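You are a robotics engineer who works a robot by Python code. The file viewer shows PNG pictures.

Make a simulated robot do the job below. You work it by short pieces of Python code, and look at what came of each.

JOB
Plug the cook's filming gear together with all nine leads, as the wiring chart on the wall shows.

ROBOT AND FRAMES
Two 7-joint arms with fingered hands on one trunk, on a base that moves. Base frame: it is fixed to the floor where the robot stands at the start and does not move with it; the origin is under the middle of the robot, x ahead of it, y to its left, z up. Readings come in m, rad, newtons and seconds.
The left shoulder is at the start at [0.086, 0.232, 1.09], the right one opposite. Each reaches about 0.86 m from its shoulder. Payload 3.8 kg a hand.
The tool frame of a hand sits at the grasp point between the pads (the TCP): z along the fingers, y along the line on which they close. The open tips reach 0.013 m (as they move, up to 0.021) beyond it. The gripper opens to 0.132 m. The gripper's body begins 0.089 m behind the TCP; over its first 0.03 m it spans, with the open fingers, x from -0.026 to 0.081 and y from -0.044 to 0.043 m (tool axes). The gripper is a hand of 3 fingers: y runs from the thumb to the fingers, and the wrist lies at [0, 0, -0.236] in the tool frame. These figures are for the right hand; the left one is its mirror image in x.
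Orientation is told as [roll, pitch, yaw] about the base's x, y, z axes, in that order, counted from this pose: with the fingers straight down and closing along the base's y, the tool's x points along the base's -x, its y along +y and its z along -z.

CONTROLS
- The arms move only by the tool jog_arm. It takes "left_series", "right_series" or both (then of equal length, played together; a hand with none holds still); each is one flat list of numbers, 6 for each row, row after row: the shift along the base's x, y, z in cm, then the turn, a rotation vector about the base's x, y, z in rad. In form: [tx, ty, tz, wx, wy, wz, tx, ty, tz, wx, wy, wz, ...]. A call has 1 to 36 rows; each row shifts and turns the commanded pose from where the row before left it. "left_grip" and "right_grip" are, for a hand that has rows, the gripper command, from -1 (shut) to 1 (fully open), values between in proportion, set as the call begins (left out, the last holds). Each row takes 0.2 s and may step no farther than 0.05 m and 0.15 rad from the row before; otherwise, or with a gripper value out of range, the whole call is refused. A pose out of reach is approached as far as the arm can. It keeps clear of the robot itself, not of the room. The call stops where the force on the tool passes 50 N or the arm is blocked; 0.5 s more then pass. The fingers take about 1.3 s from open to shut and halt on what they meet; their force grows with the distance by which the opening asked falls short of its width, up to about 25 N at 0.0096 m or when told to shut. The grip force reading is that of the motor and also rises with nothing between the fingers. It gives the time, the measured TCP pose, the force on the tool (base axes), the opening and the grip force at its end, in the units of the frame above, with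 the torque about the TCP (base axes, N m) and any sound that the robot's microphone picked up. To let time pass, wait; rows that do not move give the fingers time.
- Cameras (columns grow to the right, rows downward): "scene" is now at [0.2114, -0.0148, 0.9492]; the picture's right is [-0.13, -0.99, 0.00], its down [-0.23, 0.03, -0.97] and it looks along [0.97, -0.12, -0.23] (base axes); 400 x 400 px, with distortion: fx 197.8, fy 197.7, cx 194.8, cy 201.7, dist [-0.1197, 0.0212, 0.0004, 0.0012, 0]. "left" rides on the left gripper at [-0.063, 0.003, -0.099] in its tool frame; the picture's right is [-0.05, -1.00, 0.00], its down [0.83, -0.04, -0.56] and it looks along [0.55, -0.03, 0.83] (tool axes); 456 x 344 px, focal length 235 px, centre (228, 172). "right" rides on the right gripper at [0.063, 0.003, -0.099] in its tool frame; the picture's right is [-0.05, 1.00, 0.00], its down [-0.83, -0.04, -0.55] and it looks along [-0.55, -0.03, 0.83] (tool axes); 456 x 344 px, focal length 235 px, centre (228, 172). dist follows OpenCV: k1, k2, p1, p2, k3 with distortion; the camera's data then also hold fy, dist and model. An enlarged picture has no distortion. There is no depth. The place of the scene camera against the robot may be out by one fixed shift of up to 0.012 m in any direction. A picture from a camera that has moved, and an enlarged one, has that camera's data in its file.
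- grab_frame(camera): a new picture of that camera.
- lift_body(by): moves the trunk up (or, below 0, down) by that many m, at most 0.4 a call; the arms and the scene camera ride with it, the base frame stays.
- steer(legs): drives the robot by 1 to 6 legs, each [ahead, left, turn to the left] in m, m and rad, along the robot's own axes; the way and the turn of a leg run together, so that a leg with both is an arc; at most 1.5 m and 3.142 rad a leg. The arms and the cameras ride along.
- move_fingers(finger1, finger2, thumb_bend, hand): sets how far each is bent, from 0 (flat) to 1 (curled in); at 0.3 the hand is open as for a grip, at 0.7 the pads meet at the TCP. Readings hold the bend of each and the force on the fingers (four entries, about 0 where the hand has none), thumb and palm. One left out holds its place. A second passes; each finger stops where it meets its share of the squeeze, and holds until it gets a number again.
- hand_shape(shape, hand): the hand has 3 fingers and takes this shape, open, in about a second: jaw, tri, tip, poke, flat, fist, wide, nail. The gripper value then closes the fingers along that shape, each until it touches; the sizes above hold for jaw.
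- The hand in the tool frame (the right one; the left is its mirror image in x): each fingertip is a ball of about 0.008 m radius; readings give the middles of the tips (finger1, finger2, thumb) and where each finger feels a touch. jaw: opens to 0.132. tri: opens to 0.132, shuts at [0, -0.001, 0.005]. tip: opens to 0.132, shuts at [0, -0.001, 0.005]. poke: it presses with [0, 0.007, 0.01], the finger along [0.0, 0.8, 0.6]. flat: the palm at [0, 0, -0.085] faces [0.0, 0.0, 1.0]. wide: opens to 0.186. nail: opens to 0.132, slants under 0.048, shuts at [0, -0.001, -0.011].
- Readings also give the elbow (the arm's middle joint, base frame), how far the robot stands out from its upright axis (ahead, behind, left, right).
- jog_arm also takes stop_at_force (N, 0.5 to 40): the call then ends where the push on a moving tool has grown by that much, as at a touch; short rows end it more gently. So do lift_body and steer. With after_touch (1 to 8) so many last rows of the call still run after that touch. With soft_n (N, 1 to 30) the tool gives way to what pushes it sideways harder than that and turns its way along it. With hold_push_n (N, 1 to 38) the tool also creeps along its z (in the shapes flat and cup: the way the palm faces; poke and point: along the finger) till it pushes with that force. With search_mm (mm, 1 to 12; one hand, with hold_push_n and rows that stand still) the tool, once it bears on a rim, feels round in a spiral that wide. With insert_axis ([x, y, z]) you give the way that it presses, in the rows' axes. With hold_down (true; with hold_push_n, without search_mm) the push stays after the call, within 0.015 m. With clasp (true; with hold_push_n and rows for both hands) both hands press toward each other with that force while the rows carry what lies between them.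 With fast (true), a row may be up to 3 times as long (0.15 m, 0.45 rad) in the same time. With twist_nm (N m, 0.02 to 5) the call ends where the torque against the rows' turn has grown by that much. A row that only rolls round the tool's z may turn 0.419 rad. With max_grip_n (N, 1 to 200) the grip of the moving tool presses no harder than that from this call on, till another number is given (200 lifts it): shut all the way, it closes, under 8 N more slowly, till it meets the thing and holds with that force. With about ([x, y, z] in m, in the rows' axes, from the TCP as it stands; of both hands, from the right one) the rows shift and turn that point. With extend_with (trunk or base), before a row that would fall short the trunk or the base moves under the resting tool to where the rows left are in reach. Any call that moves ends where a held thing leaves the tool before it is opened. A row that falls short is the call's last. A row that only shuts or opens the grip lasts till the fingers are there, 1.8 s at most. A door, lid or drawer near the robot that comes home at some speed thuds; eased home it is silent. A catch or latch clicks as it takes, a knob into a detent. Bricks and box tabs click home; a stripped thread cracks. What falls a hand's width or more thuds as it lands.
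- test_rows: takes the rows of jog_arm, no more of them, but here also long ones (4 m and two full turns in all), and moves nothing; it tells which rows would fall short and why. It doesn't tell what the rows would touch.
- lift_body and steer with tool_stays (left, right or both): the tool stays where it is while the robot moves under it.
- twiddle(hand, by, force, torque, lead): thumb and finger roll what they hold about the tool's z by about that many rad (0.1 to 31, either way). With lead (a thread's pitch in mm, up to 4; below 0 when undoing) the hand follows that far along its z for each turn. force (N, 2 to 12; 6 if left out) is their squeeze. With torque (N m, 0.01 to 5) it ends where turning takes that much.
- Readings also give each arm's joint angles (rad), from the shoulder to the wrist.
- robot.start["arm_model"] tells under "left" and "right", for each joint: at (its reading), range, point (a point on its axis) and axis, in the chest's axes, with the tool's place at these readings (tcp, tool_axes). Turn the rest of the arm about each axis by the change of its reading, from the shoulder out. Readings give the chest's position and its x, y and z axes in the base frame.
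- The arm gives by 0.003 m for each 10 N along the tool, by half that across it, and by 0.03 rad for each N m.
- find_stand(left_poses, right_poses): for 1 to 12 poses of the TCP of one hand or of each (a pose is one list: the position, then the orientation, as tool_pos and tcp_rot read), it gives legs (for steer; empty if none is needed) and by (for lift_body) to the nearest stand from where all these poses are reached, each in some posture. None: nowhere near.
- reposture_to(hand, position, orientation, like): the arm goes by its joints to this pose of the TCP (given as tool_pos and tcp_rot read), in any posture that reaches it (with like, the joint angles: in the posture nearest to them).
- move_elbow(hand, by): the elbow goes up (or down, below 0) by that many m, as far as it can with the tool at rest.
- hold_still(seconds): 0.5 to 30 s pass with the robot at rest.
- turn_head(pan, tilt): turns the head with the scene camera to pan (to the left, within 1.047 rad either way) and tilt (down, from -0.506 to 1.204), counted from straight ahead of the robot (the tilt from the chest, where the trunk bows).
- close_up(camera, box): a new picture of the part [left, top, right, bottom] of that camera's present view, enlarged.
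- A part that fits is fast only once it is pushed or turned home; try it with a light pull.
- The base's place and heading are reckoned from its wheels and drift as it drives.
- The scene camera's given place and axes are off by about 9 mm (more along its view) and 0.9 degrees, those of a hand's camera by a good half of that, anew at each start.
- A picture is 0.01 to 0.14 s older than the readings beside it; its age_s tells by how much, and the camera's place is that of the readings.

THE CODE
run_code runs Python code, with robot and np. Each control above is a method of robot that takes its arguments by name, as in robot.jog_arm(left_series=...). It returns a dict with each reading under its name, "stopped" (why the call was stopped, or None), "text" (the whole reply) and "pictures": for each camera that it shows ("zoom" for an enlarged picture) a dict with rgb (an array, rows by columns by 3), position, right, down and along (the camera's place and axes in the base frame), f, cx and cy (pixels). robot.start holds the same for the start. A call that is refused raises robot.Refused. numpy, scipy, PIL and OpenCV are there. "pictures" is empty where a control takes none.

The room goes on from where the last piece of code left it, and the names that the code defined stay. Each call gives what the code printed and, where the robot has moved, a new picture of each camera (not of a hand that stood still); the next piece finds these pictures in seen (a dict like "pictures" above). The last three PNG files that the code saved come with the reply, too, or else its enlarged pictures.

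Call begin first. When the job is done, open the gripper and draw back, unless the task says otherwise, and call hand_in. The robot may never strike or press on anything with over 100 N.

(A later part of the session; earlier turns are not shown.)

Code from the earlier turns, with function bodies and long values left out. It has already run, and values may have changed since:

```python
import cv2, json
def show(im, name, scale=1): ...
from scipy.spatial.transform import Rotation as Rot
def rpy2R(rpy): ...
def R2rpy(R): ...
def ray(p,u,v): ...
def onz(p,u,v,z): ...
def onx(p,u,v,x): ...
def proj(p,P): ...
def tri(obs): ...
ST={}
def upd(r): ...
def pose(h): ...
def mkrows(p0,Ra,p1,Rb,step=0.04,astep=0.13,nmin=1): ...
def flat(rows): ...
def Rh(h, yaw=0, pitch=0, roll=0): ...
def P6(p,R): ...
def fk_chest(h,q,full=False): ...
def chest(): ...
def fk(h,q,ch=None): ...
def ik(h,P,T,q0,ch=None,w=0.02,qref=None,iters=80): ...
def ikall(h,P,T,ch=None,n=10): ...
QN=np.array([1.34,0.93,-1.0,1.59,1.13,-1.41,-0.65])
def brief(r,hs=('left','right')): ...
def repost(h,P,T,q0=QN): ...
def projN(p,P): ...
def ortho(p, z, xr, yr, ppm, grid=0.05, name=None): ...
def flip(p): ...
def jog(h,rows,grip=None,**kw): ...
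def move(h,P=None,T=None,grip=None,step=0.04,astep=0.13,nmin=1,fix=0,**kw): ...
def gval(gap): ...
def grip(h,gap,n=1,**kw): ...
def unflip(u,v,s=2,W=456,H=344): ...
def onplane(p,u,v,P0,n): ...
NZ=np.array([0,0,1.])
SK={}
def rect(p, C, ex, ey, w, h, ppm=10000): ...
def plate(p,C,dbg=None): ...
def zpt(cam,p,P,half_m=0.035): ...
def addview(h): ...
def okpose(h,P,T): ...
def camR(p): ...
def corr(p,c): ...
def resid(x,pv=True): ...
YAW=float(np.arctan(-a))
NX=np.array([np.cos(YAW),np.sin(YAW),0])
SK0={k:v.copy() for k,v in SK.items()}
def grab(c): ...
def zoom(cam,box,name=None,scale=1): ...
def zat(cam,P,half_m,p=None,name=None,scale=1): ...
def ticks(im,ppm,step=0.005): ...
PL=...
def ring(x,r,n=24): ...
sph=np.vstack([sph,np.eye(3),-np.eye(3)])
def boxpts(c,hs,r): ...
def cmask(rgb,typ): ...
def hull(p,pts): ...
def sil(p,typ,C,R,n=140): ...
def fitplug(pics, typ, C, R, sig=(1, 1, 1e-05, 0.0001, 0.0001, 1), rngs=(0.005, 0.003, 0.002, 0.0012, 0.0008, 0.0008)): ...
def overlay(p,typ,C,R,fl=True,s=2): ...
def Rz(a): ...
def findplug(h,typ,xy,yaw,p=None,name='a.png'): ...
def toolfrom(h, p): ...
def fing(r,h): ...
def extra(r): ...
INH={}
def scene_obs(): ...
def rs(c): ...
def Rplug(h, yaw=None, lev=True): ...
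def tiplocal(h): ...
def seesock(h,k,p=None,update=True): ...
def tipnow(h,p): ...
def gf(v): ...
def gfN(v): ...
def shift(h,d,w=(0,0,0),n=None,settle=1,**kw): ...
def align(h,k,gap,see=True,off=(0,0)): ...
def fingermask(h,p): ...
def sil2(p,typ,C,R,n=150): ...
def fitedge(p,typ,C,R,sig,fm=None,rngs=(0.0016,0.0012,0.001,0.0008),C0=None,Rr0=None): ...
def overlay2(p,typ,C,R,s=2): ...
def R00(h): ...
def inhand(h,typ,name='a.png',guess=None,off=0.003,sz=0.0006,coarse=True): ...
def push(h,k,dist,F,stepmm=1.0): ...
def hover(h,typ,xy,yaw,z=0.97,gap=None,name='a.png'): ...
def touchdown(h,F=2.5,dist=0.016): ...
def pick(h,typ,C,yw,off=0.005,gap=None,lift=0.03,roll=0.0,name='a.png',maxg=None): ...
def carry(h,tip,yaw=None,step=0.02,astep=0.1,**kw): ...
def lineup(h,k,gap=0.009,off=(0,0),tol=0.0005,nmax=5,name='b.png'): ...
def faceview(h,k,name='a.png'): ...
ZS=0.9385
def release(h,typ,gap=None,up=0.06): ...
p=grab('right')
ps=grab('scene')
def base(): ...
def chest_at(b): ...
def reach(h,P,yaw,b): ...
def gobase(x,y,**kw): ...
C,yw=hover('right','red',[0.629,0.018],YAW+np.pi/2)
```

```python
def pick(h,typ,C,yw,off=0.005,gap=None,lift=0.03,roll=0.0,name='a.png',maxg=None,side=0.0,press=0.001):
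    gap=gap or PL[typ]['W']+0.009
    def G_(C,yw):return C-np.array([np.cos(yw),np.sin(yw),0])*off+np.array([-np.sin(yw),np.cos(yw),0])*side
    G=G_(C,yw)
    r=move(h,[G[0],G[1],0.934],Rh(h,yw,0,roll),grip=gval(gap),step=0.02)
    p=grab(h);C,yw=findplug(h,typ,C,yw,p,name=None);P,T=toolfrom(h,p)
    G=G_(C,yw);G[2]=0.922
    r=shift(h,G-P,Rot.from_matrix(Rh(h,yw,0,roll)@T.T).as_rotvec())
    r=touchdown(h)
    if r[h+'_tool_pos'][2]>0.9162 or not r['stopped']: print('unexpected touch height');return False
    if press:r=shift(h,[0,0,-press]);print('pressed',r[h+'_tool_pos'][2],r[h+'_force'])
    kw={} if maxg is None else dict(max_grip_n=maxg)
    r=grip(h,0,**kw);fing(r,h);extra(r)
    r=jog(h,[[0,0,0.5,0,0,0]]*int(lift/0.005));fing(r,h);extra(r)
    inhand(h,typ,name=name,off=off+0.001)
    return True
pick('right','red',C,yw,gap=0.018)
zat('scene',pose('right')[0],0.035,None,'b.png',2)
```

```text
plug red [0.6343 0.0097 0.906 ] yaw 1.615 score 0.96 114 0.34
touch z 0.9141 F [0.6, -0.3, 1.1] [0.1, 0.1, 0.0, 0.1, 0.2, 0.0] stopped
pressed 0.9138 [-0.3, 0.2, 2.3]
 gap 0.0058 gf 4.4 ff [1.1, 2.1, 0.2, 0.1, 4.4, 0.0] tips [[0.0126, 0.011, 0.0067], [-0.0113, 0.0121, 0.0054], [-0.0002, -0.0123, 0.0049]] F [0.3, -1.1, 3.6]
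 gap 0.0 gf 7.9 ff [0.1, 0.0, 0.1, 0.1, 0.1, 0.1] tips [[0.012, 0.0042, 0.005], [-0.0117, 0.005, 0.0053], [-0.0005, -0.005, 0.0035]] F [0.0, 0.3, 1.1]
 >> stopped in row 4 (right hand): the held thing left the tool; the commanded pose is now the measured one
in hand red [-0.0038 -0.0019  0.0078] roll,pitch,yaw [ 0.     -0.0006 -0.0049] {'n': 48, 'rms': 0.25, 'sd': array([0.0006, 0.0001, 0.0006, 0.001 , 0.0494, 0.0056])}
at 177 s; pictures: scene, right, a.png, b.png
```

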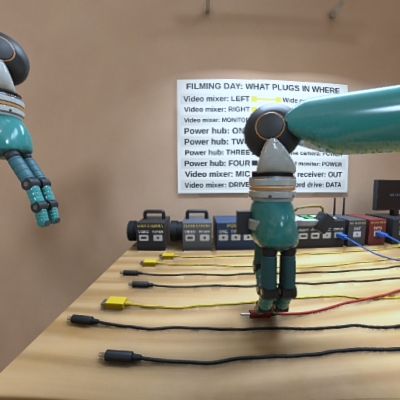

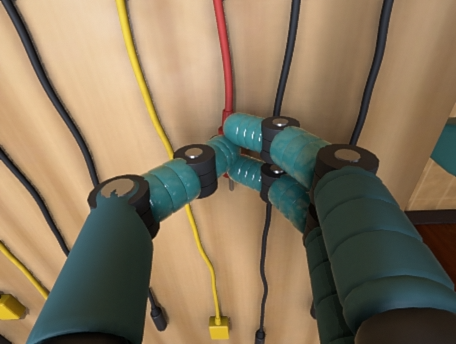

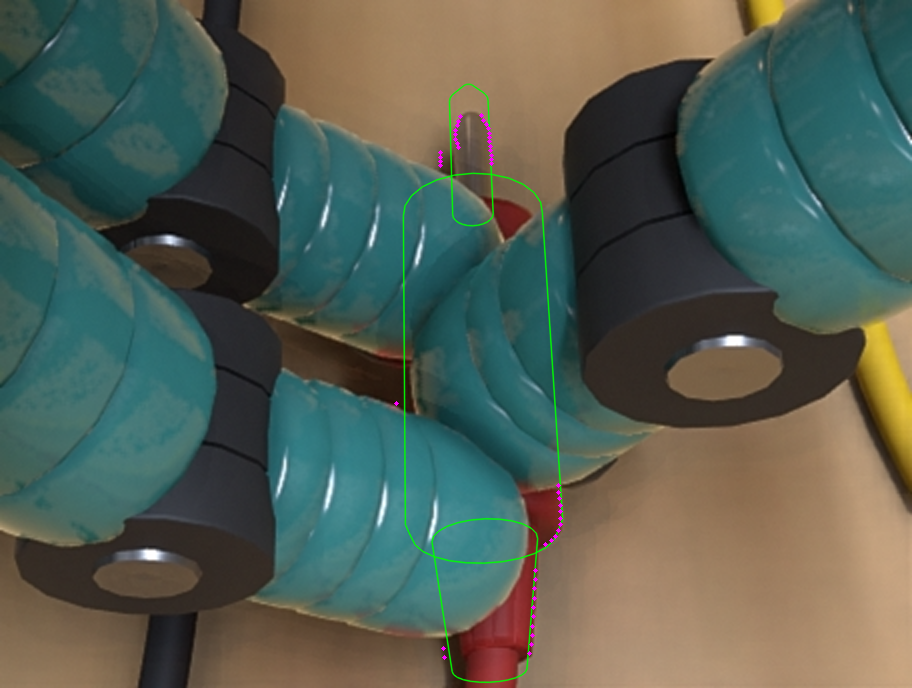

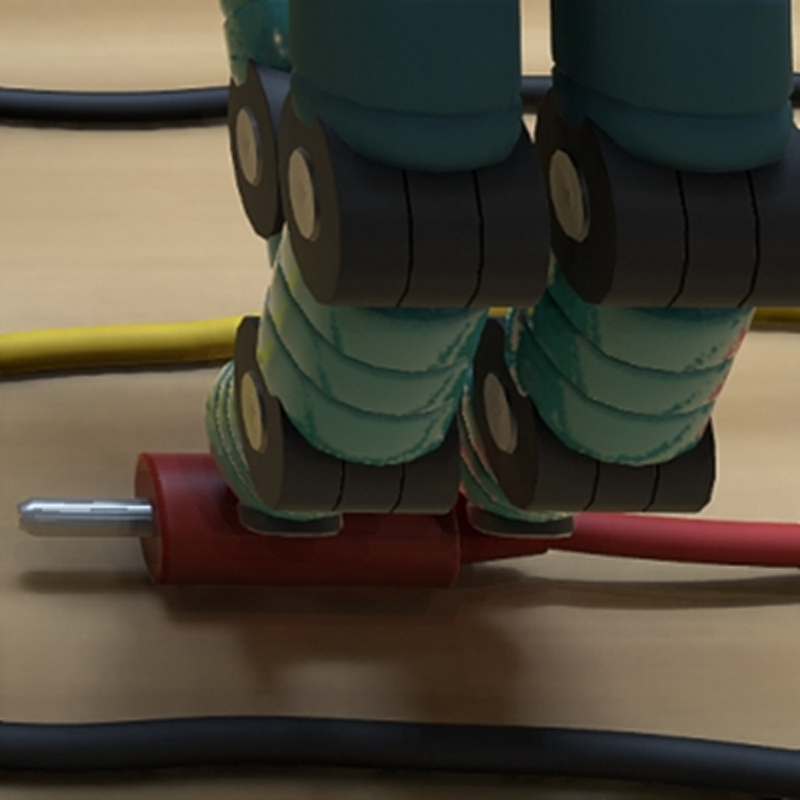

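```python
h='right'
r=shift(h,[0,0,0.015],grip=gval(0.02));r=grip(h,0.02)
p=grab(h);C,yw=findplug(h,'red',C,yw,p,name=None);P,T=toolfrom(h,p)
G=C-np.array([np.cos(yw),np.sin(yw),0])*0.002;G[2]=0.922
r=shift(h,G-P,Rot.from_matrix(Rh(h,yw,0)@T.T).as_rotvec());r=grip(h,0.017)
r=touchdown(h);r=shift(h,[0,0,-0.001]);print(r['right_tool_pos'],r['right_force'],r['right_touch'] if 'right_touch' in r else None)
ims=[];ims2=[]
def snap2():
    P=pose(h)[0];ims.append(flip(zat(h,P-[0,0,0.008],0.028))[:,60:400]);ims2.append(zat('scene',P-[0,0,0.003],0.03)['rgb'][:344,30:370])
snap2()
for g in [0.011,0.007,0.002]:
    r=grip(h,g,n=3);fing(r,h);print(r['right_tool_pos'],r.get('right_touch'));snap2()
show(np.vstack([np.hstack(ims),np.hstack(ims2)]),'a.png')
```

```text
plug red [0.636  0.0128 0.906 ] yaw 1.616 score 0.96 114 0.35
touch z 0.9147 F [0.0, 0.5, 0.5] [0.0, 0.4, 0.1, 0.0, 0.1, 0.0] stopped
[0.6354, 0.0108, 0.9146] [-0.4, -0.6, 1.8] [None, [-0.0121, 0.014, 0.0149], [-0.0014, -0.0199, 0.0149]]
 gap 0.0114 gf 4.6 ff [2.5, 2.3, 0.1, 0.0, 4.2, 0.0] tips [[0.0122, 0.0118, 0.0053], [-0.012, 0.0109, 0.0037], [-0.0004, -0.0125, 0.0027]] F [-0.8, 0.2, 2.0]
[0.6352, 0.0108, 0.9145] [[0.012, 0.0059, 0.0057], [-0.0107, 0.0049, 0.0058], [-0.0001, -0.006, 0.0055]]
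 gap 0.01 gf 8.3 ff [3.6, 3.7, 0.1, 0.1, 6.9, 0.1] tips [[0.0119, 0.0106, 0.0037], [-0.0124, 0.0112, 0.005], [-0.0005, -0.011, 0.0031]] F [0.4, 0.4, 2.4]
[0.6353, 0.0108, 0.9148] [[0.0119, 0.0055, 0.0054], [-0.011, 0.0048, 0.0056], [0.0, -0.0052, 0.0054]]
 gap 0.009 gf 4.5 ff [3.5, 3.2, 0.0, 0.1, 7.1, 0.0] tips [[0.0119, 0.0106, 0.0037], [-0.0124, 0.0112, 0.005], [-0.0005, -0.011, 0.0031]] F [0.7, -1.5, 4.7]
[0.6355, 0.0096, 0.9154] [[0.0125, 0.0049, 0.0062], [-0.011, 0.0051, 0.007], [-0.0006, -0.0057, 0.0074]]
at 186 s; pictures: scene, right, a.png
```

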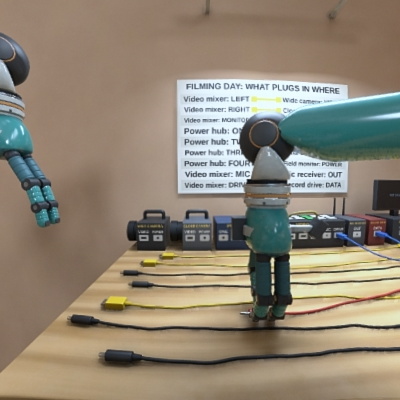

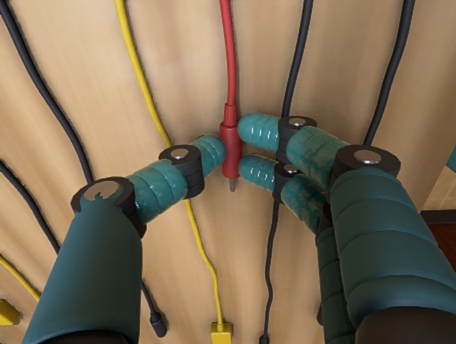

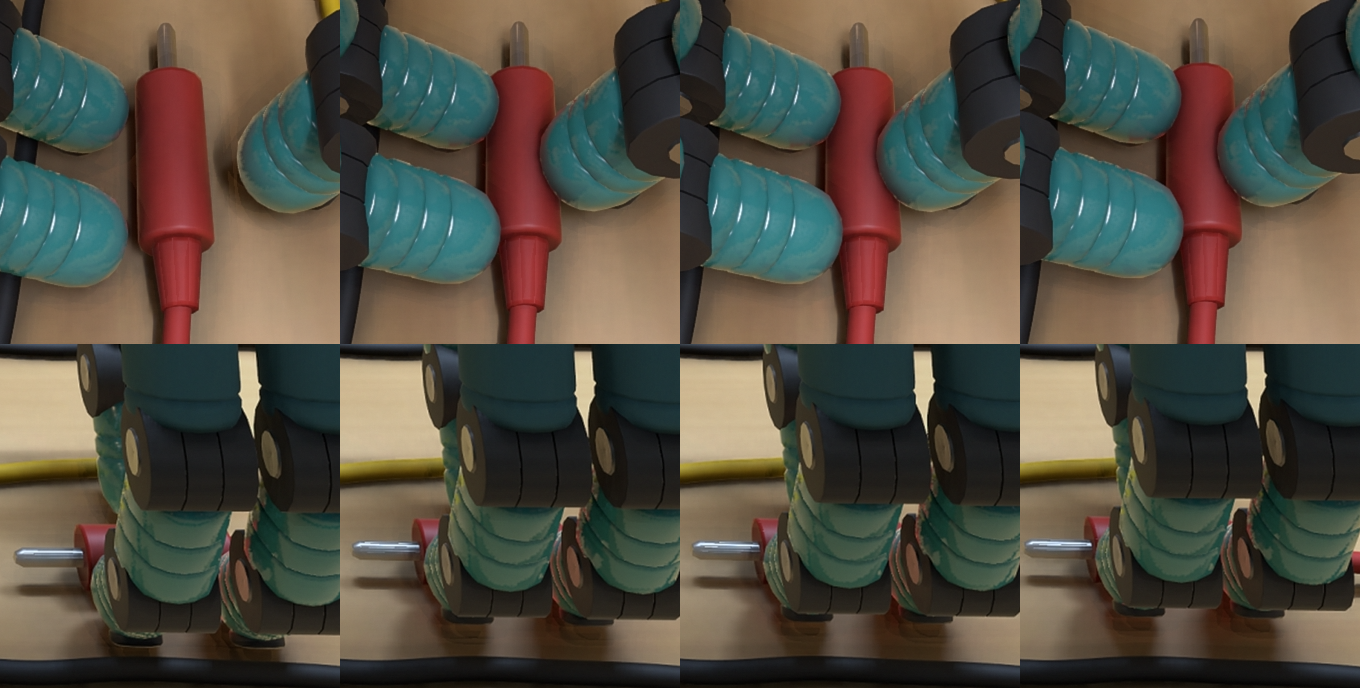

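```python
for g in [0.02,0.035,0.05,0.07]:
    r=grip(h,g,n=2);fing(r,h)
r=shift(h,[0,0,0.07]);
r=upd(robot.hand_shape(shape='nail',hand=h));r=grip(h,0.022,n=2);fing(r,h);print(r['right_bend'])
p=grab(h);show(flip(p),'a.png',2)
C,yw=findplug(h,'red',C,yw,p,name='b.png')
```

```text
gap 0.0206 gf 0.0 ff [0.1, 0.0, 0.1, 0.1, 0.0, 0.0] tips [[0.0115, 0.0172, 0.0045], [-0.0122, 0.0178, 0.0052], [-0.0004, -0.0193, 0.0039]] F [-0.3, 0.1, -0.6]
 gap 0.0359 gf 0.0 ff [0.0, 0.0, 0.0, 0.0, 0.1, 0.0] tips [[0.0115, 0.0248, 0.0054], [-0.0131, 0.0254, 0.0052], [0.0004, -0.0254, 0.0039]] F [0.1, 0.0, 0.3]
 gap 0.0506 gf 0.0 ff [0.0, 0.0, 0.0, 0.0, 0.0, 0.1] tips [[0.0122, 0.0329, 0.0048], [-0.0126, 0.0333, 0.0052], [-0.0004, -0.0337, 0.0042]] F [-0.9, 0.6, -0.2]
 gap 0.0687 gf 0.0 ff [0.0, 0.0, 0.0, 0.0, 0.1, 0.0] tips [[0.0123, 0.0433, 0.0054], [-0.0118, 0.042, 0.0048], [-0.0002, -0.0443, 0.004]] F [-1.1, -1.1, 1.5]
 gap 0.0216 gf 0.1 ff [0.0, 0.0, 0.0, 0.0, 0.0, 0.0] tips [[0.012, 0.0165, -0.0117], [-0.0123, 0.0174, -0.0107], [-0.0001, -0.0205, -0.0115]] F [0.0, -0.1, -1.4]
[0.7, 0.7, 0.52]
plug red [0.6382 0.0141 0.906 ] yaw 1.614 score 0.96 145 0.26
at 197 s; pictures: scene, right, a.png, b.png
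```

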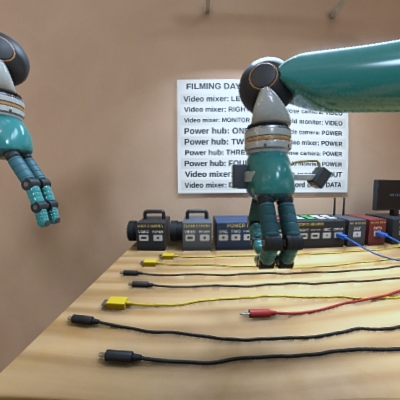

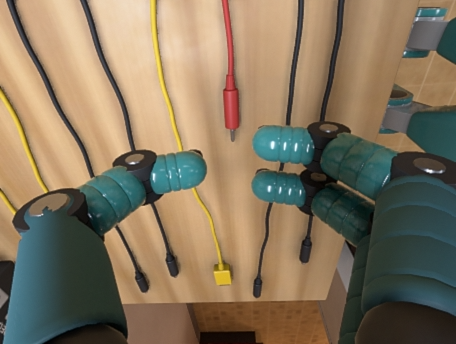

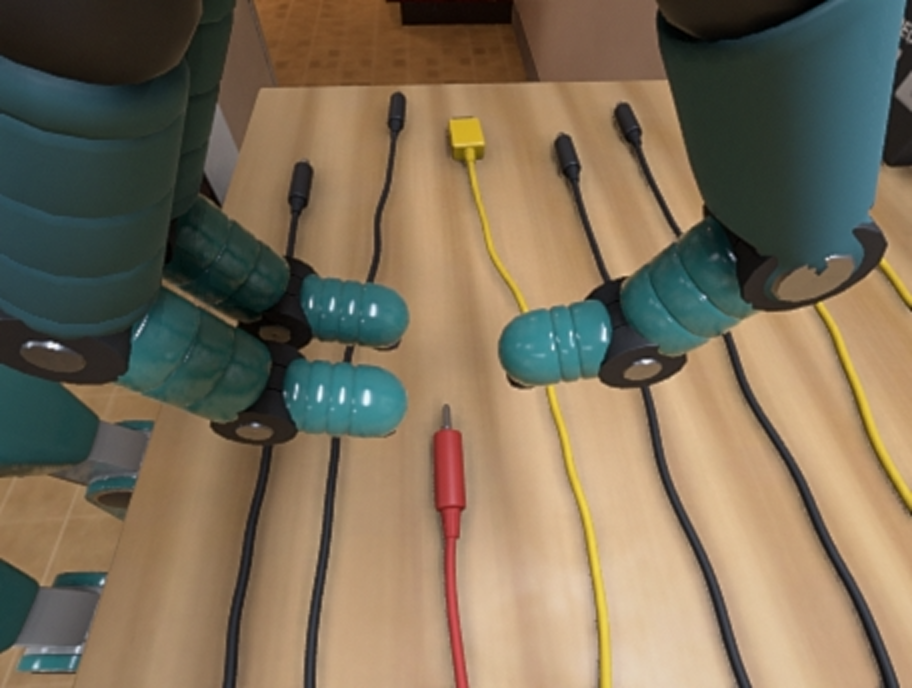

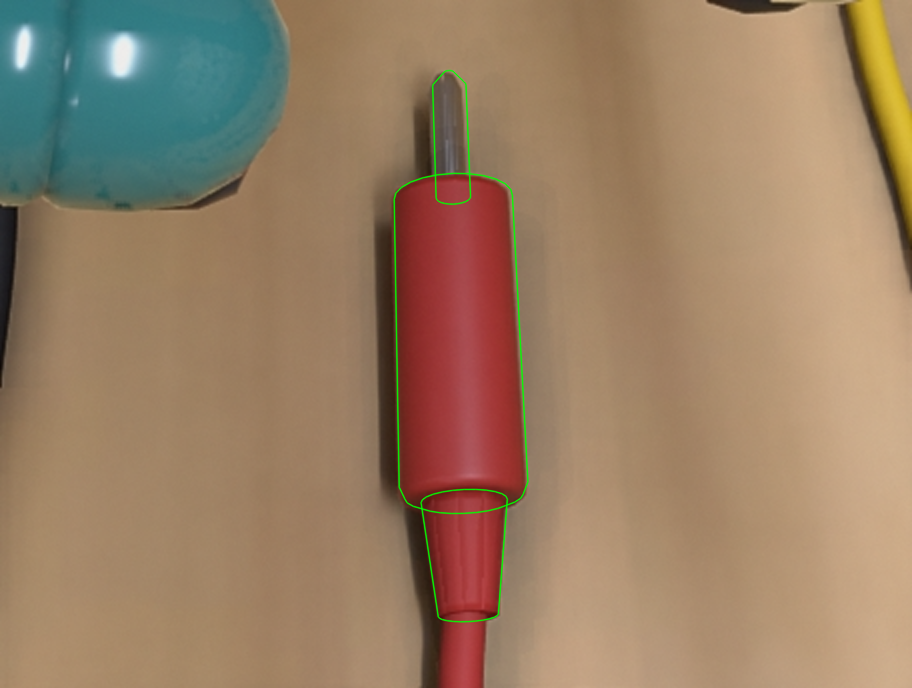

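```python
def Gpt(h,C,yw,off):
    T=Rh(h,yw,0);tp=np.array(ST[h+'_fingertips']);ym=(tp[:2,1].mean()+tp[2,1])/2
    return C-np.array([np.cos(yw),np.sin(yw),0])*off-T[:,1]*ym
G=Gpt(h,C,yw,0.004)
r=move(h,[G[0],G[1],0.92],Rh(h,yw,0),step=0.02)
p=grab(h);C,yw=findplug(h,'red',C,yw,p,name=None);P,T=toolfrom(h,p)
G=Gpt(h,C,yw,0.004);G[2]=0.906
r=shift(h,G-P,Rot.from_matrix(Rh(h,yw,0)@T.T).as_rotvec())
r=touchdown(h,dist=0.016);print(r.get('right_touch'))
ims=[];ims2=[]
def snap2():
    P=pose(h)[0];ims.append(flip(zat(h,P+[0,0,0.008],0.028))[:,60:400]);ims2.append(zat('scene',P+[0,0,0.01],0.03)['rgb'][:344,30:370])
snap2()
r=jog(h,[[0]*6]*2,hold_push_n=3);print(r['right_tool_pos'],r['right_force'],r.get('right_touch'))
r=jog(h,[[0]*6]*4,grip=-1,max_grip_n=5,hold_push_n=3);fing(r,h);print(r['right_tool_pos'],r.get('right_touch'));snap2()
r=jog(h,[[0,0,0.8,0,0,0]]*3);fing(r,h);extra(r);print(r['right_tool_pos'],r.get('right_touch'));snap2()
show(np.vstack([np.hstack(ims),np.hstack(ims2)]),'a.png')
```

```text
plug red [0.6371 0.0132 0.906 ] yaw 1.617 score 0.95 138 0.39
touch z 0.8972 F [0.6, -0.1, -0.1] [0.1, 0.1, 0.2, 0.1, 0.0, 0.0] stopped
None
[0.6355, 0.0095, 0.8969] [-1.4, -1.6, 3.6] [[0.0109, 0.0175, -0.0026], [-0.0113, 0.0169, -0.0026], [0.0004, -0.0202, -0.003]]
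 gap 0.0089 gf 5.4 ff [2.7, 2.6, 0.0, 0.1, 3.1, 0.0] tips [[0.0121, 0.0113, -0.0113], [-0.0127, 0.0108, -0.0105], [-0.0001, -0.0137, -0.0131]] F [-1.1, 0.5, 2.1]
[0.6351, 0.0098, 0.8967] [[0.0115, 0.0073, -0.0072], [-0.0124, 0.0073, -0.0089], [0.0004, -0.0067, -0.011]]
 gap 0.0087 gf 4.8 ff [1.7, 1.6, 0.0, 0.0, 3.3, 0.1] tips [[0.0121, 0.0113, -0.0113], [-0.0127, 0.0108, -0.0105], [-0.0001, -0.0137, -0.0131]] F [-0.2, 0.1, -0.8]
[0.6384, 0.0081, 0.9205] [[0.0111, 0.004, -0.0097], [-0.0118, 0.0049, -0.0108], [-0.0001, -0.007, -0.011]]
at 204 s; pictures: scene, right, a.png
```

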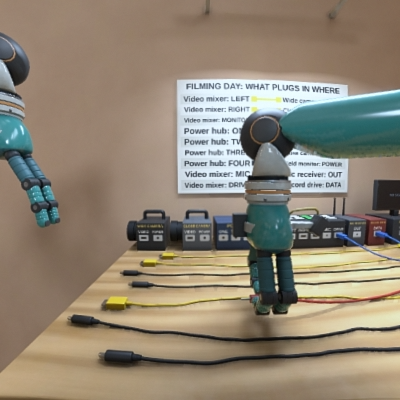

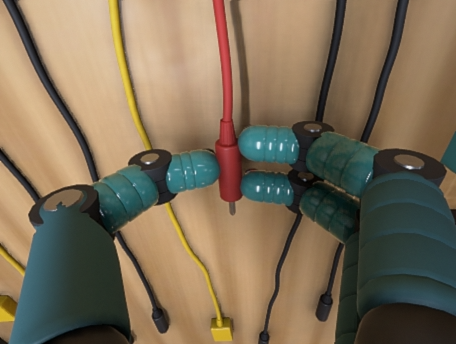

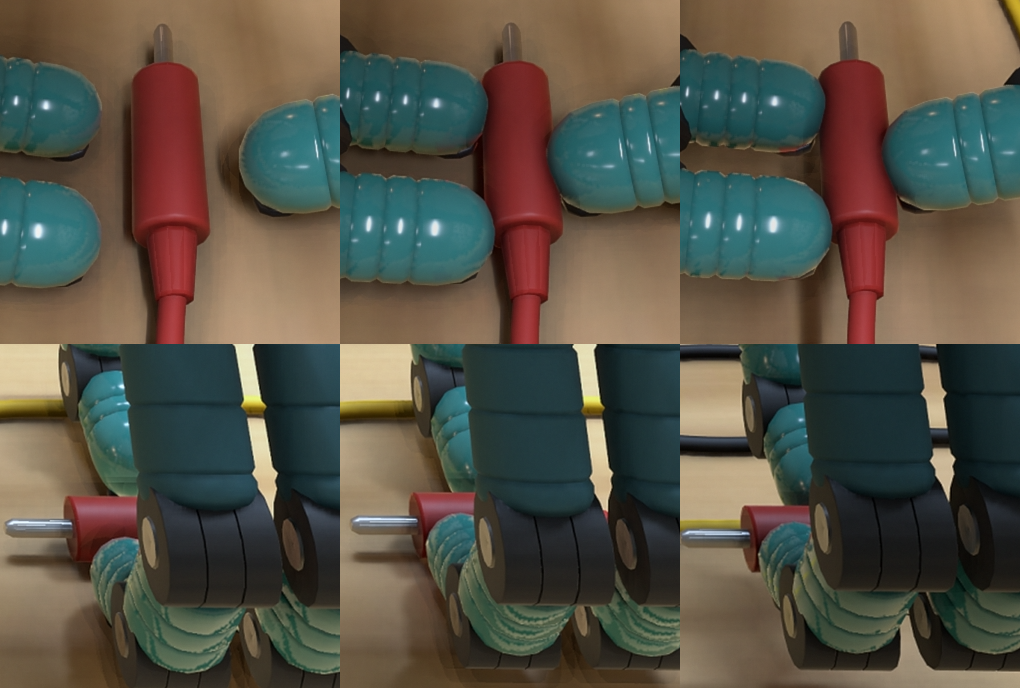

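```python
r=shift(h,[0,0,-0.012])
ims=[];ims2=[]
for g in [9,14,20,25]:
    r=jog(h,[[0]*6]*5,grip=-1,max_grip_n=g);fing(r,h);extra(r);print(r.get('right_touch'));snap2()
    if r['right_finger_gap']<0.005:break
r=upd(robot.hold_still(seconds=5));fing(r,h);print(r.get('right_touch'))
show(np.vstack([np.hstack(ims),np.hstack(ims2)]),'a.png')
```

```text
gap 0.0072 gf 9.2 ff [3.4, 3.6, 0.0, 0.0, 6.9, 0.0] tips [[0.0124, 0.0105, -0.0119], [-0.0127, 0.0101, -0.0115], [-0.0001, -0.0137, -0.0131]] F [-0.1, -0.6, 0.6]
[[0.0111, 0.0041, -0.0102], [-0.0115, 0.0038, -0.01], [0.0, -0.0062, -0.0111]]
 gap 0.0059 gf 14.2 ff [6.1, 5.7, 0.1, 0.0, 11.8, 0.0] tips [[0.0124, 0.0105, -0.0119], [-0.0127, 0.011, -0.0116], [-0.0001, -0.0126, -0.0124]] F [-0.5, -0.6, -0.8]
[[0.0108, 0.0046, -0.0103], [-0.012, 0.0043, -0.0098], [-0.0001, -0.0073, -0.0098]]
 gap 0.0055 gf 19.8 ff [8.6, 8.6, 0.0, 0.0, 17.5, 0.0] tips [[0.0124, 0.0105, -0.0119], [-0.0116, 0.01, -0.0113], [-0.0001, -0.0126, -0.0124]] F [-0.3, 0.0, -0.3]
[[0.0111, 0.0048, -0.0102], [-0.0119, 0.0046, -0.01], [0.0, -0.0065, -0.0103]]
 gap 0.004 gf 25.0 ff [10.3, 10.5, 0.1, 0.0, 21.5, 0.0] tips [[0.0124, 0.0105, -0.0119], [-0.0116, 0.01, -0.0113], [0.0005, -0.0124, -0.0118]] F [0.4, 0.4, 0.7]
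[[0.0116, 0.0046, -0.0092], [-0.0119, 0.0048, -0.0082], [0.0, -0.0062, -0.0102]]
 gap 0.004 gf 24.8 ff [10.2, 10.5, 0.0, 0.0, 21.5, 0.0] tips [[0.0124, 0.0105, -0.0119], [-0.0116, 0.01, -0.0113], [0.0005, -0.0124, -0.0118]] F [-0.4, 0.2, -0.2]
[[0.0114, 0.0058, -0.0091], [-0.0119, 0.0051, -0.009], [0.0004, -0.0068, -0.0098]]
at 214 s; pictures: scene, right, a.png
```

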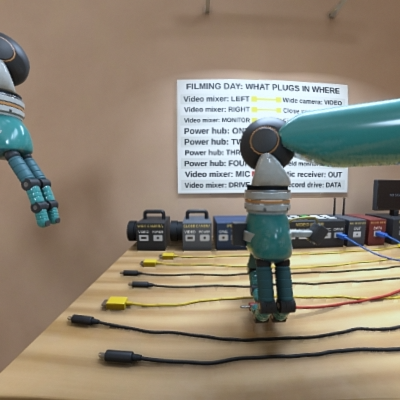

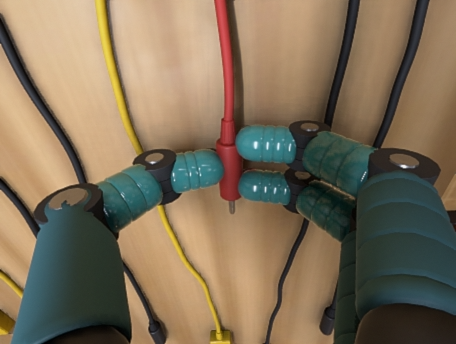

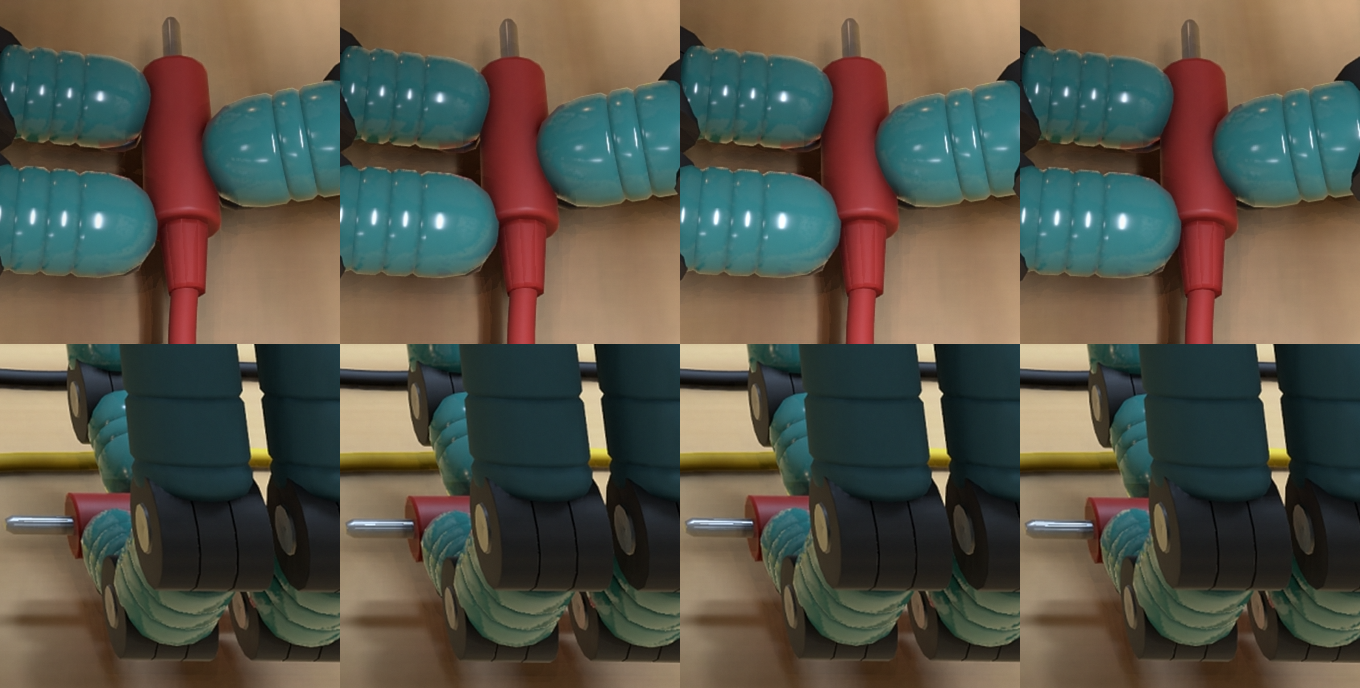

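```python
def isnail(h): return ST[h+'_shape']=='nail'
def fingermask(h,p):
    P,T=toolfrom(h,p) ;m=np.zeros(p['rgb'].shape[:2],np.uint8)
    for i,t in enumerate(ST[h+'_fingertips']):
        t=np.array(t);dr=np.array([0,0.75,-0.66]) if i<2 else np.array([0,-0.55,-0.83])
        if isnail(h):dr=np.array([0,0.97,-0.2])*(np.array([1,1,1]) if i<2 else np.array([1,-1,1]))
        pts=np.vstack([t+sph*0.0078,t+dr*0.02+sph*(0.010 if i<2 else 0.012)])
        cv2.fillConvexPoly(m,np.round(hull(p,pts@T.T+P)[0]).astype(np.int32),1)
    return m
def inhand(h,typ,name='a.png',guess=None,off=0.003,sz=0.0006,coarse=True):
    p=grab(h);P,T=toolfrom(h,p);s=-1 if h=='right' else 1
    c0=np.array([s*off,-0.001,-0.009 if isnail(h) else 0.0138-PL[typ]['H']/2]);Rl0=R00(h)
    c,Rl=guess if guess is not None else (c0,Rl0)
    z=zat(h,P+T@(c+Rl[:,0]*0.002),0.03,p);C,R=P+T@c,T@Rl
    if coarse:C,R,inf=fitplug([z],typ,C,R,sig=(0.004,0.003,0.0004,0.03,0.03,0.2),rngs=(0.004,0.003,0.002,0.0012))
    C,R,inf=fitedge(z,typ,C,R,(0.01,0.005,sz,1e-3 if PL[typ]['rd'] else 0.15,0.05,0.3),fingermask(h,z),C0=P+T@c0,Rr0=T@Rl0)
    INH[h]=(typ,T.T@(C-P),T.T@R)
    print('in hand',typ,INH[h][1],'roll,pitch,yaw',Rot.from_matrix(Rl0.T@INH[h][2]).as_rotvec(),inf)
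    if name:show(overlay2(z,typ,C,R),name)
ROLL={'left':0.0,'right':0.0}
def Rplug(h,yaw=None):
    typ,c,Rl=INH[h];return Rz(YAW if yaw is None else yaw)@Rot.from_euler('x',ROLL[h]).as_matrix()@Rl.T
for k in('black','red'):
    d=PL[k];d['tip']=np.vstack([ring(0.015,d['tw']/2),ring(0.015+d['tl']-0.0015,d['tw']/2),ring(0.015+d['tl'],d['tw']/2-(0.0008 if k=='red' else 0.0012))])
r=jog(h,[[0]*6]*2,grip=-1,max_grip_n=21)
r=shift(h,[0,0,0.03]);fing(r,h)
inhand(h,'red',off=0.004)
carry(h,[0.68,-0.02,0.97],YAW+0.5)
gobase(0.32,-0.135)
fing(ST,h)
```

```text
gap 0.0043 gf 20.8 ff [9.0, 9.2, 0.1, 0.0, 19.5, 0.0] tips [[0.0124, 0.0105, -0.0119], [-0.0116, 0.01, -0.0113], [0.0004, -0.0126, -0.0118]] F [-0.4, 0.5, 0.8]
in hand red [-0.0033 -0.0026 -0.0084] roll,pitch,yaw [0.     0.0123 0.0052] {'n': 105, 'rms': 0.16, 'sd': array([0.0004, 0.0001, 0.0005, 0.001 , 0.0164, 0.0037])}
carry [ 0.65  -0.036  0.961] F [0.2, -0.5, 0.0] gap 0.0043 q [ 1.49  0.89 -1.16  1.61  1.55 -1.6  -1.04]
base [0.3213, -0.1364, 0.07] None
 gap 0.0043 gf 21.2 ff [9.1, 9.0, 0.1, 0.0, 19.3, 0.0] tips [[0.0124, 0.0105, -0.0119], [-0.0116, 0.01, -0.0113], [0.0004, -0.0126, -0.0118]] F [-0.7, 0.5, -0.3]
at 222 s; pictures: scene, right, left, a.png
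```

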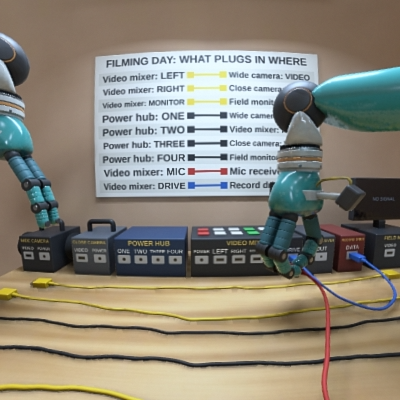

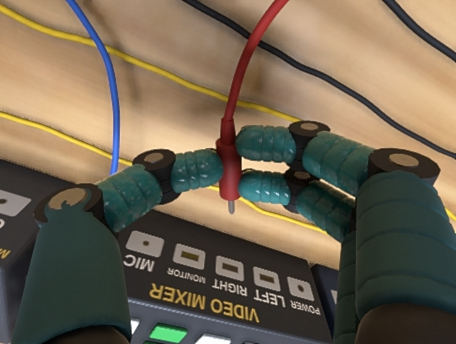

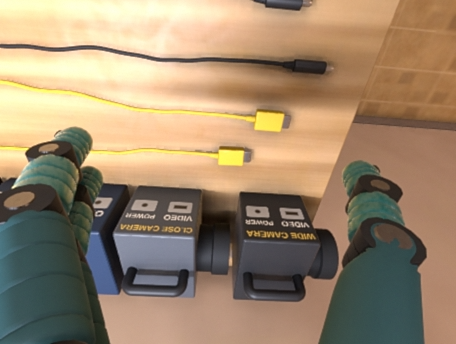

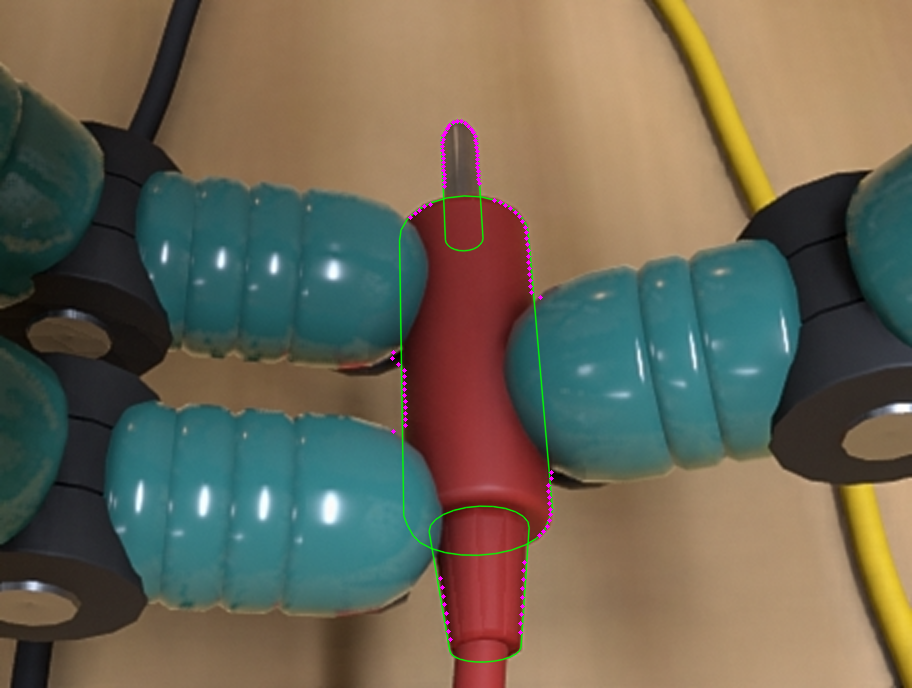

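```python
def reloc(h,ks=None):
    p=grab(h);ds=[]
    for k in (ks or SK):
        u,v=proj(p,SK[k])
        if not(15<u<441 and 12<v<332) or (SK[k]-p['position'])@p['along']<0.05:continue
        d=plate(p,SK[k])
        if d is not None:ds.append((k,onz(p,*proj(p,d[0]),ZS)-SK[k]))
    print('reloc',[(k,gf(d)[:2].tolist()) for k,d in ds])
    if ds:
        m=np.median([d for k,d in ds],0)
        for k in SK:SK[k]=SK[k]+m
    return p
reloc(h)
ROLL[h]=-0.25
carry(h,SK['MC']-NX*0.05+NZ*0.01)
inhand(h,'red',guess=INH[h][1:],coarse=False)
carry(h,SK['MC']-NX*0.022)
lineup(h,'MC',gap=0.012)
```

```text
reloc [('MP', [2.4, 2.3]), ('ML', [2.2, 1.6]), ('MR', [1.9, 1.0]), ('MM', [1.6, 0.3]), ('MC', [1.4, -0.1])]
carry [ 0.868 -0.269  0.939] F [-1.2, -0.3, -0.7] gap 0.0043 q [ 1.56  0.73 -1.28  1.37  1.4  -1.72 -0.61]
in hand red [-0.0031 -0.0022 -0.0086] roll,pitch,yaw [ 0.     -0.0081 -0.0017] {'n': 109, 'rms': 0.15, 'sd': array([0.0004, 0.0001, 0.0005, 0.001 , 0.0167, 0.0035])}
carry [ 0.895 -0.266  0.929] F [-0.5, 0.0, 0.1] gap 0.0043 q [ 1.57  0.64 -1.29  1.17  1.39 -1.7  -0.74]
socket MC [ 0.9489 -0.2638  0.9385] shift (n,t) mm [-0.6 -0.9] size [27.7 18.5]
  err [-9.2  2.1 -0.8] ang [ 0.0015  0.0032 -0.0021]
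socket MC [ 0.9487 -0.2647  0.9385] shift (n,t) mm [-0.3 -0.9] size [27.8 18.5]
  err [ 0.2  0.1 -0.7] ang [ 0.0009  0.0056 -0.0012]
socket MC [ 0.9499 -0.2646  0.9385] shift (n,t) mm [1.2 0. ] size [27.8 18.5]
  err [-0.2 -0.   0.1] ang [ 0.0024 -0.0049 -0.0022]
at 227 s; pictures: scene, right, a.png, b.png
```

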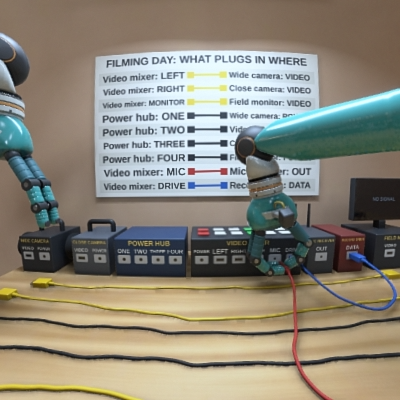

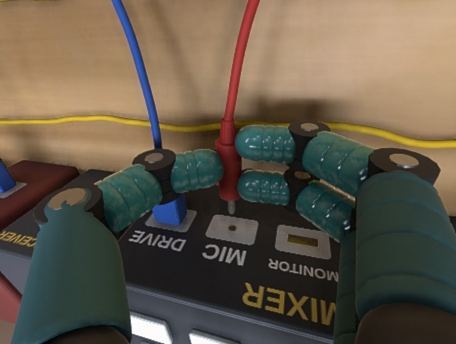

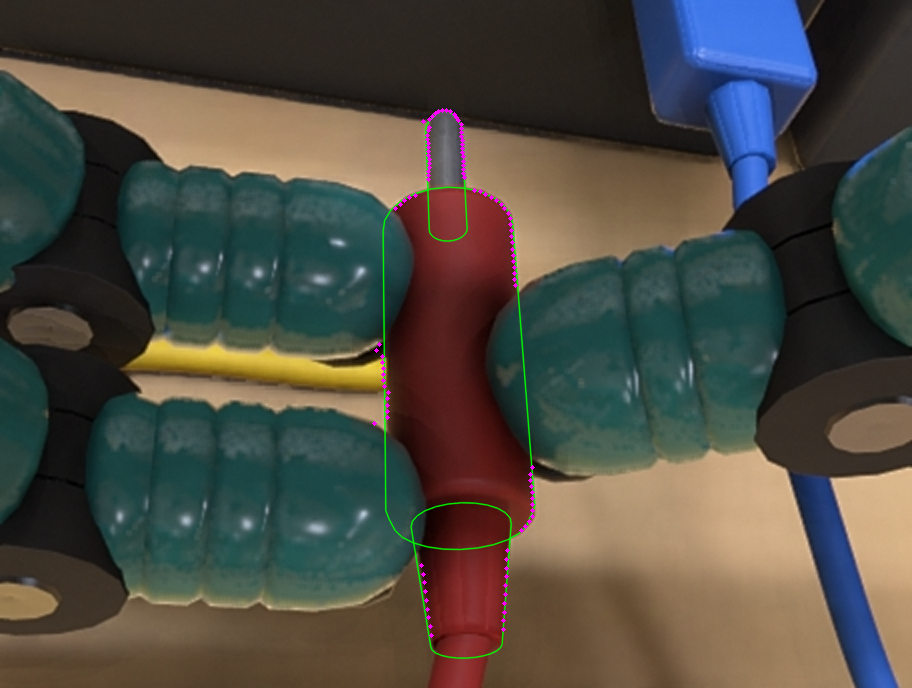

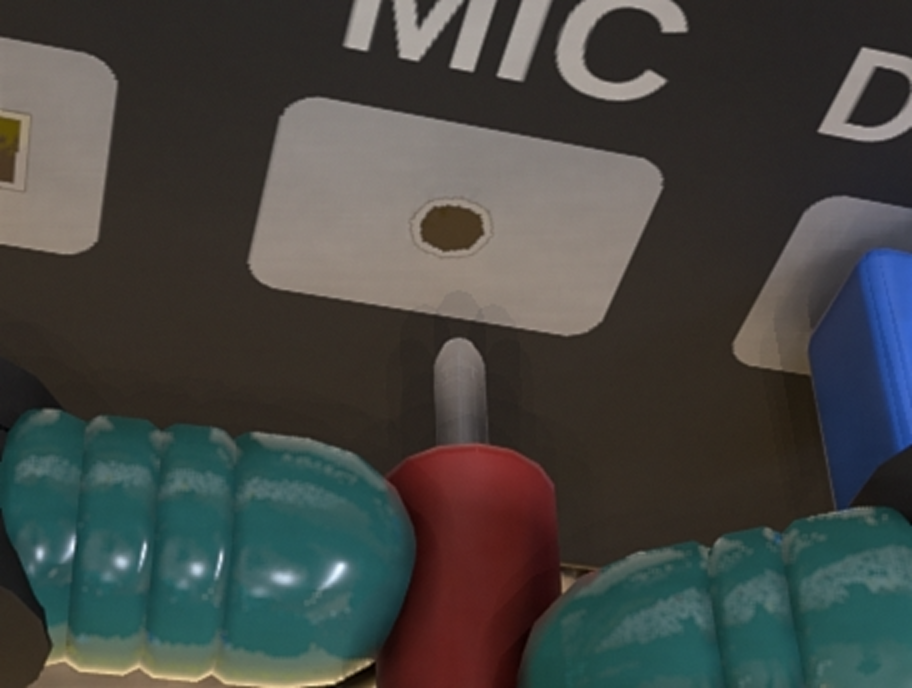

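```python
r=push(h,'MC',0.019,3.5)
faceview(h,'MC','a.png')
zat('scene',SK['MC']-NX*0.02,0.05,None,'b.png',2)
```

```text
push: tip-socket [ 1.6  0.6 -0.1] F [-0.4 -0.1  1.1] M [0.02, -0.05, 0.01] ff [8.4, 8.9, 0.0, 0.0, 18.4, 0.0]
 >> stopped in row 16 (right hand): the force on the tool changed by as much as was asked; the commanded pose now lies on the row's line, as far along as the tool got
at 231 s; pictures: scene, right, a.png, b.png
```

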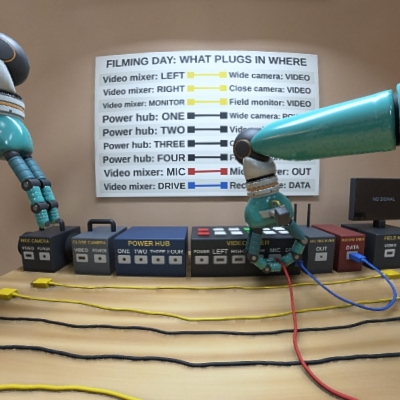

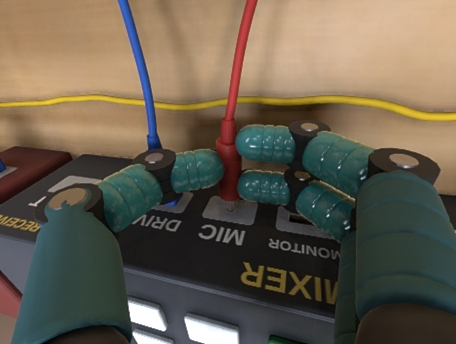

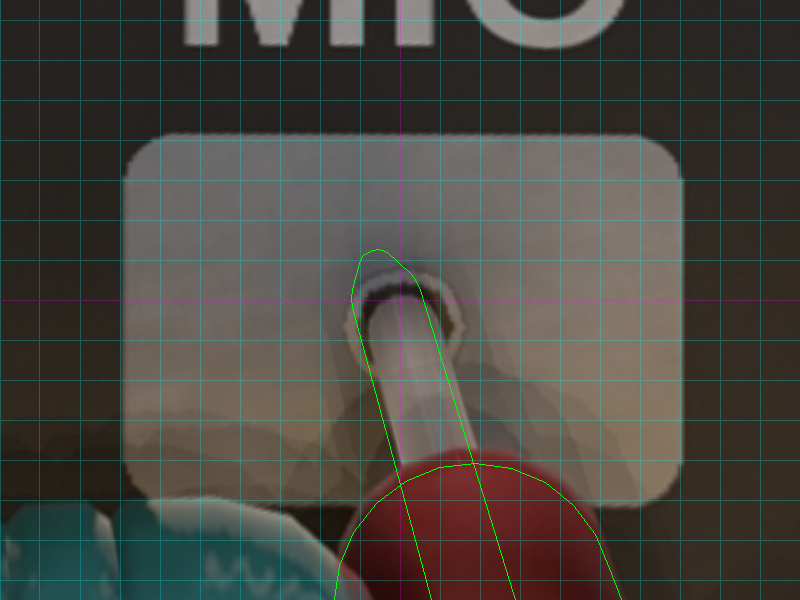

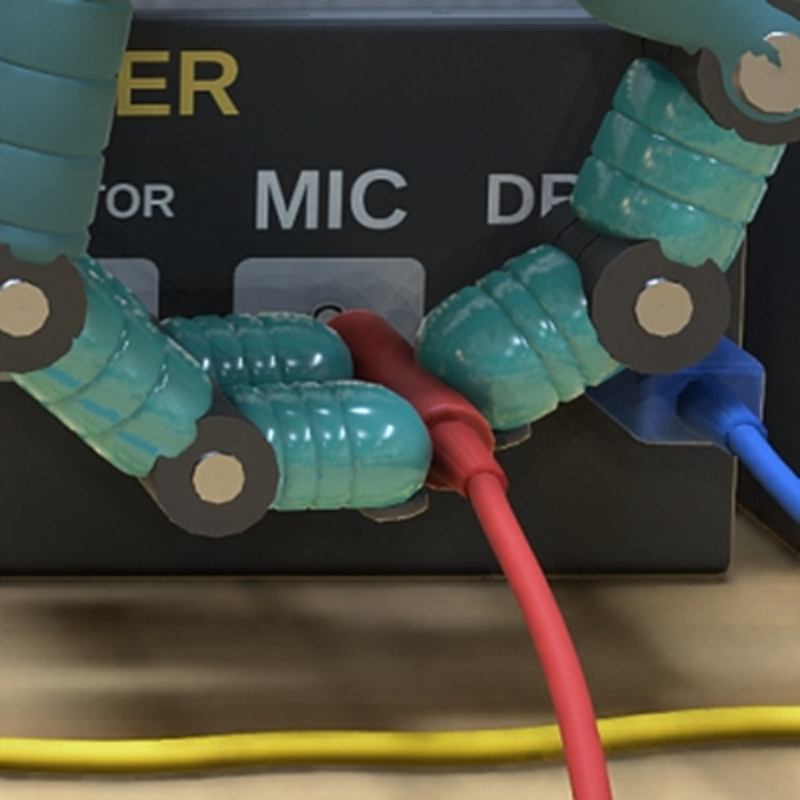

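```python
r=push(h,'MC',0.019,14)
fing(r,h)
faceview(h,'MC','a.png')
zat(h,SK['MC']-NX*0.012,0.026,None,'b.png',2)
```

```text
push: tip-socket [ 6.8  1.1 -0.9] F [-4.9 -1.6  2.8] M [0.08, -0.1, 0.02] ff [9.3, 8.2, 0.0, 0.1, 19.6, 0.1]
 >> stopped in row 13 (right hand): the force on the tool changed by as much as was asked; the commanded pose now lies on the row's line, as far along as the tool got
 gap 0.0042 gf 21.5 ff [9.3, 8.2, 0.0, 0.1, 19.6, 0.1] tips [[0.0124, 0.0098, -0.0107], [-0.0116, 0.01, -0.0113], [0.0002, -0.0113, -0.0118]] F [-4.8, -1.9, 2.8]
at 234 s; pictures: scene, right, a.png, b.png
```

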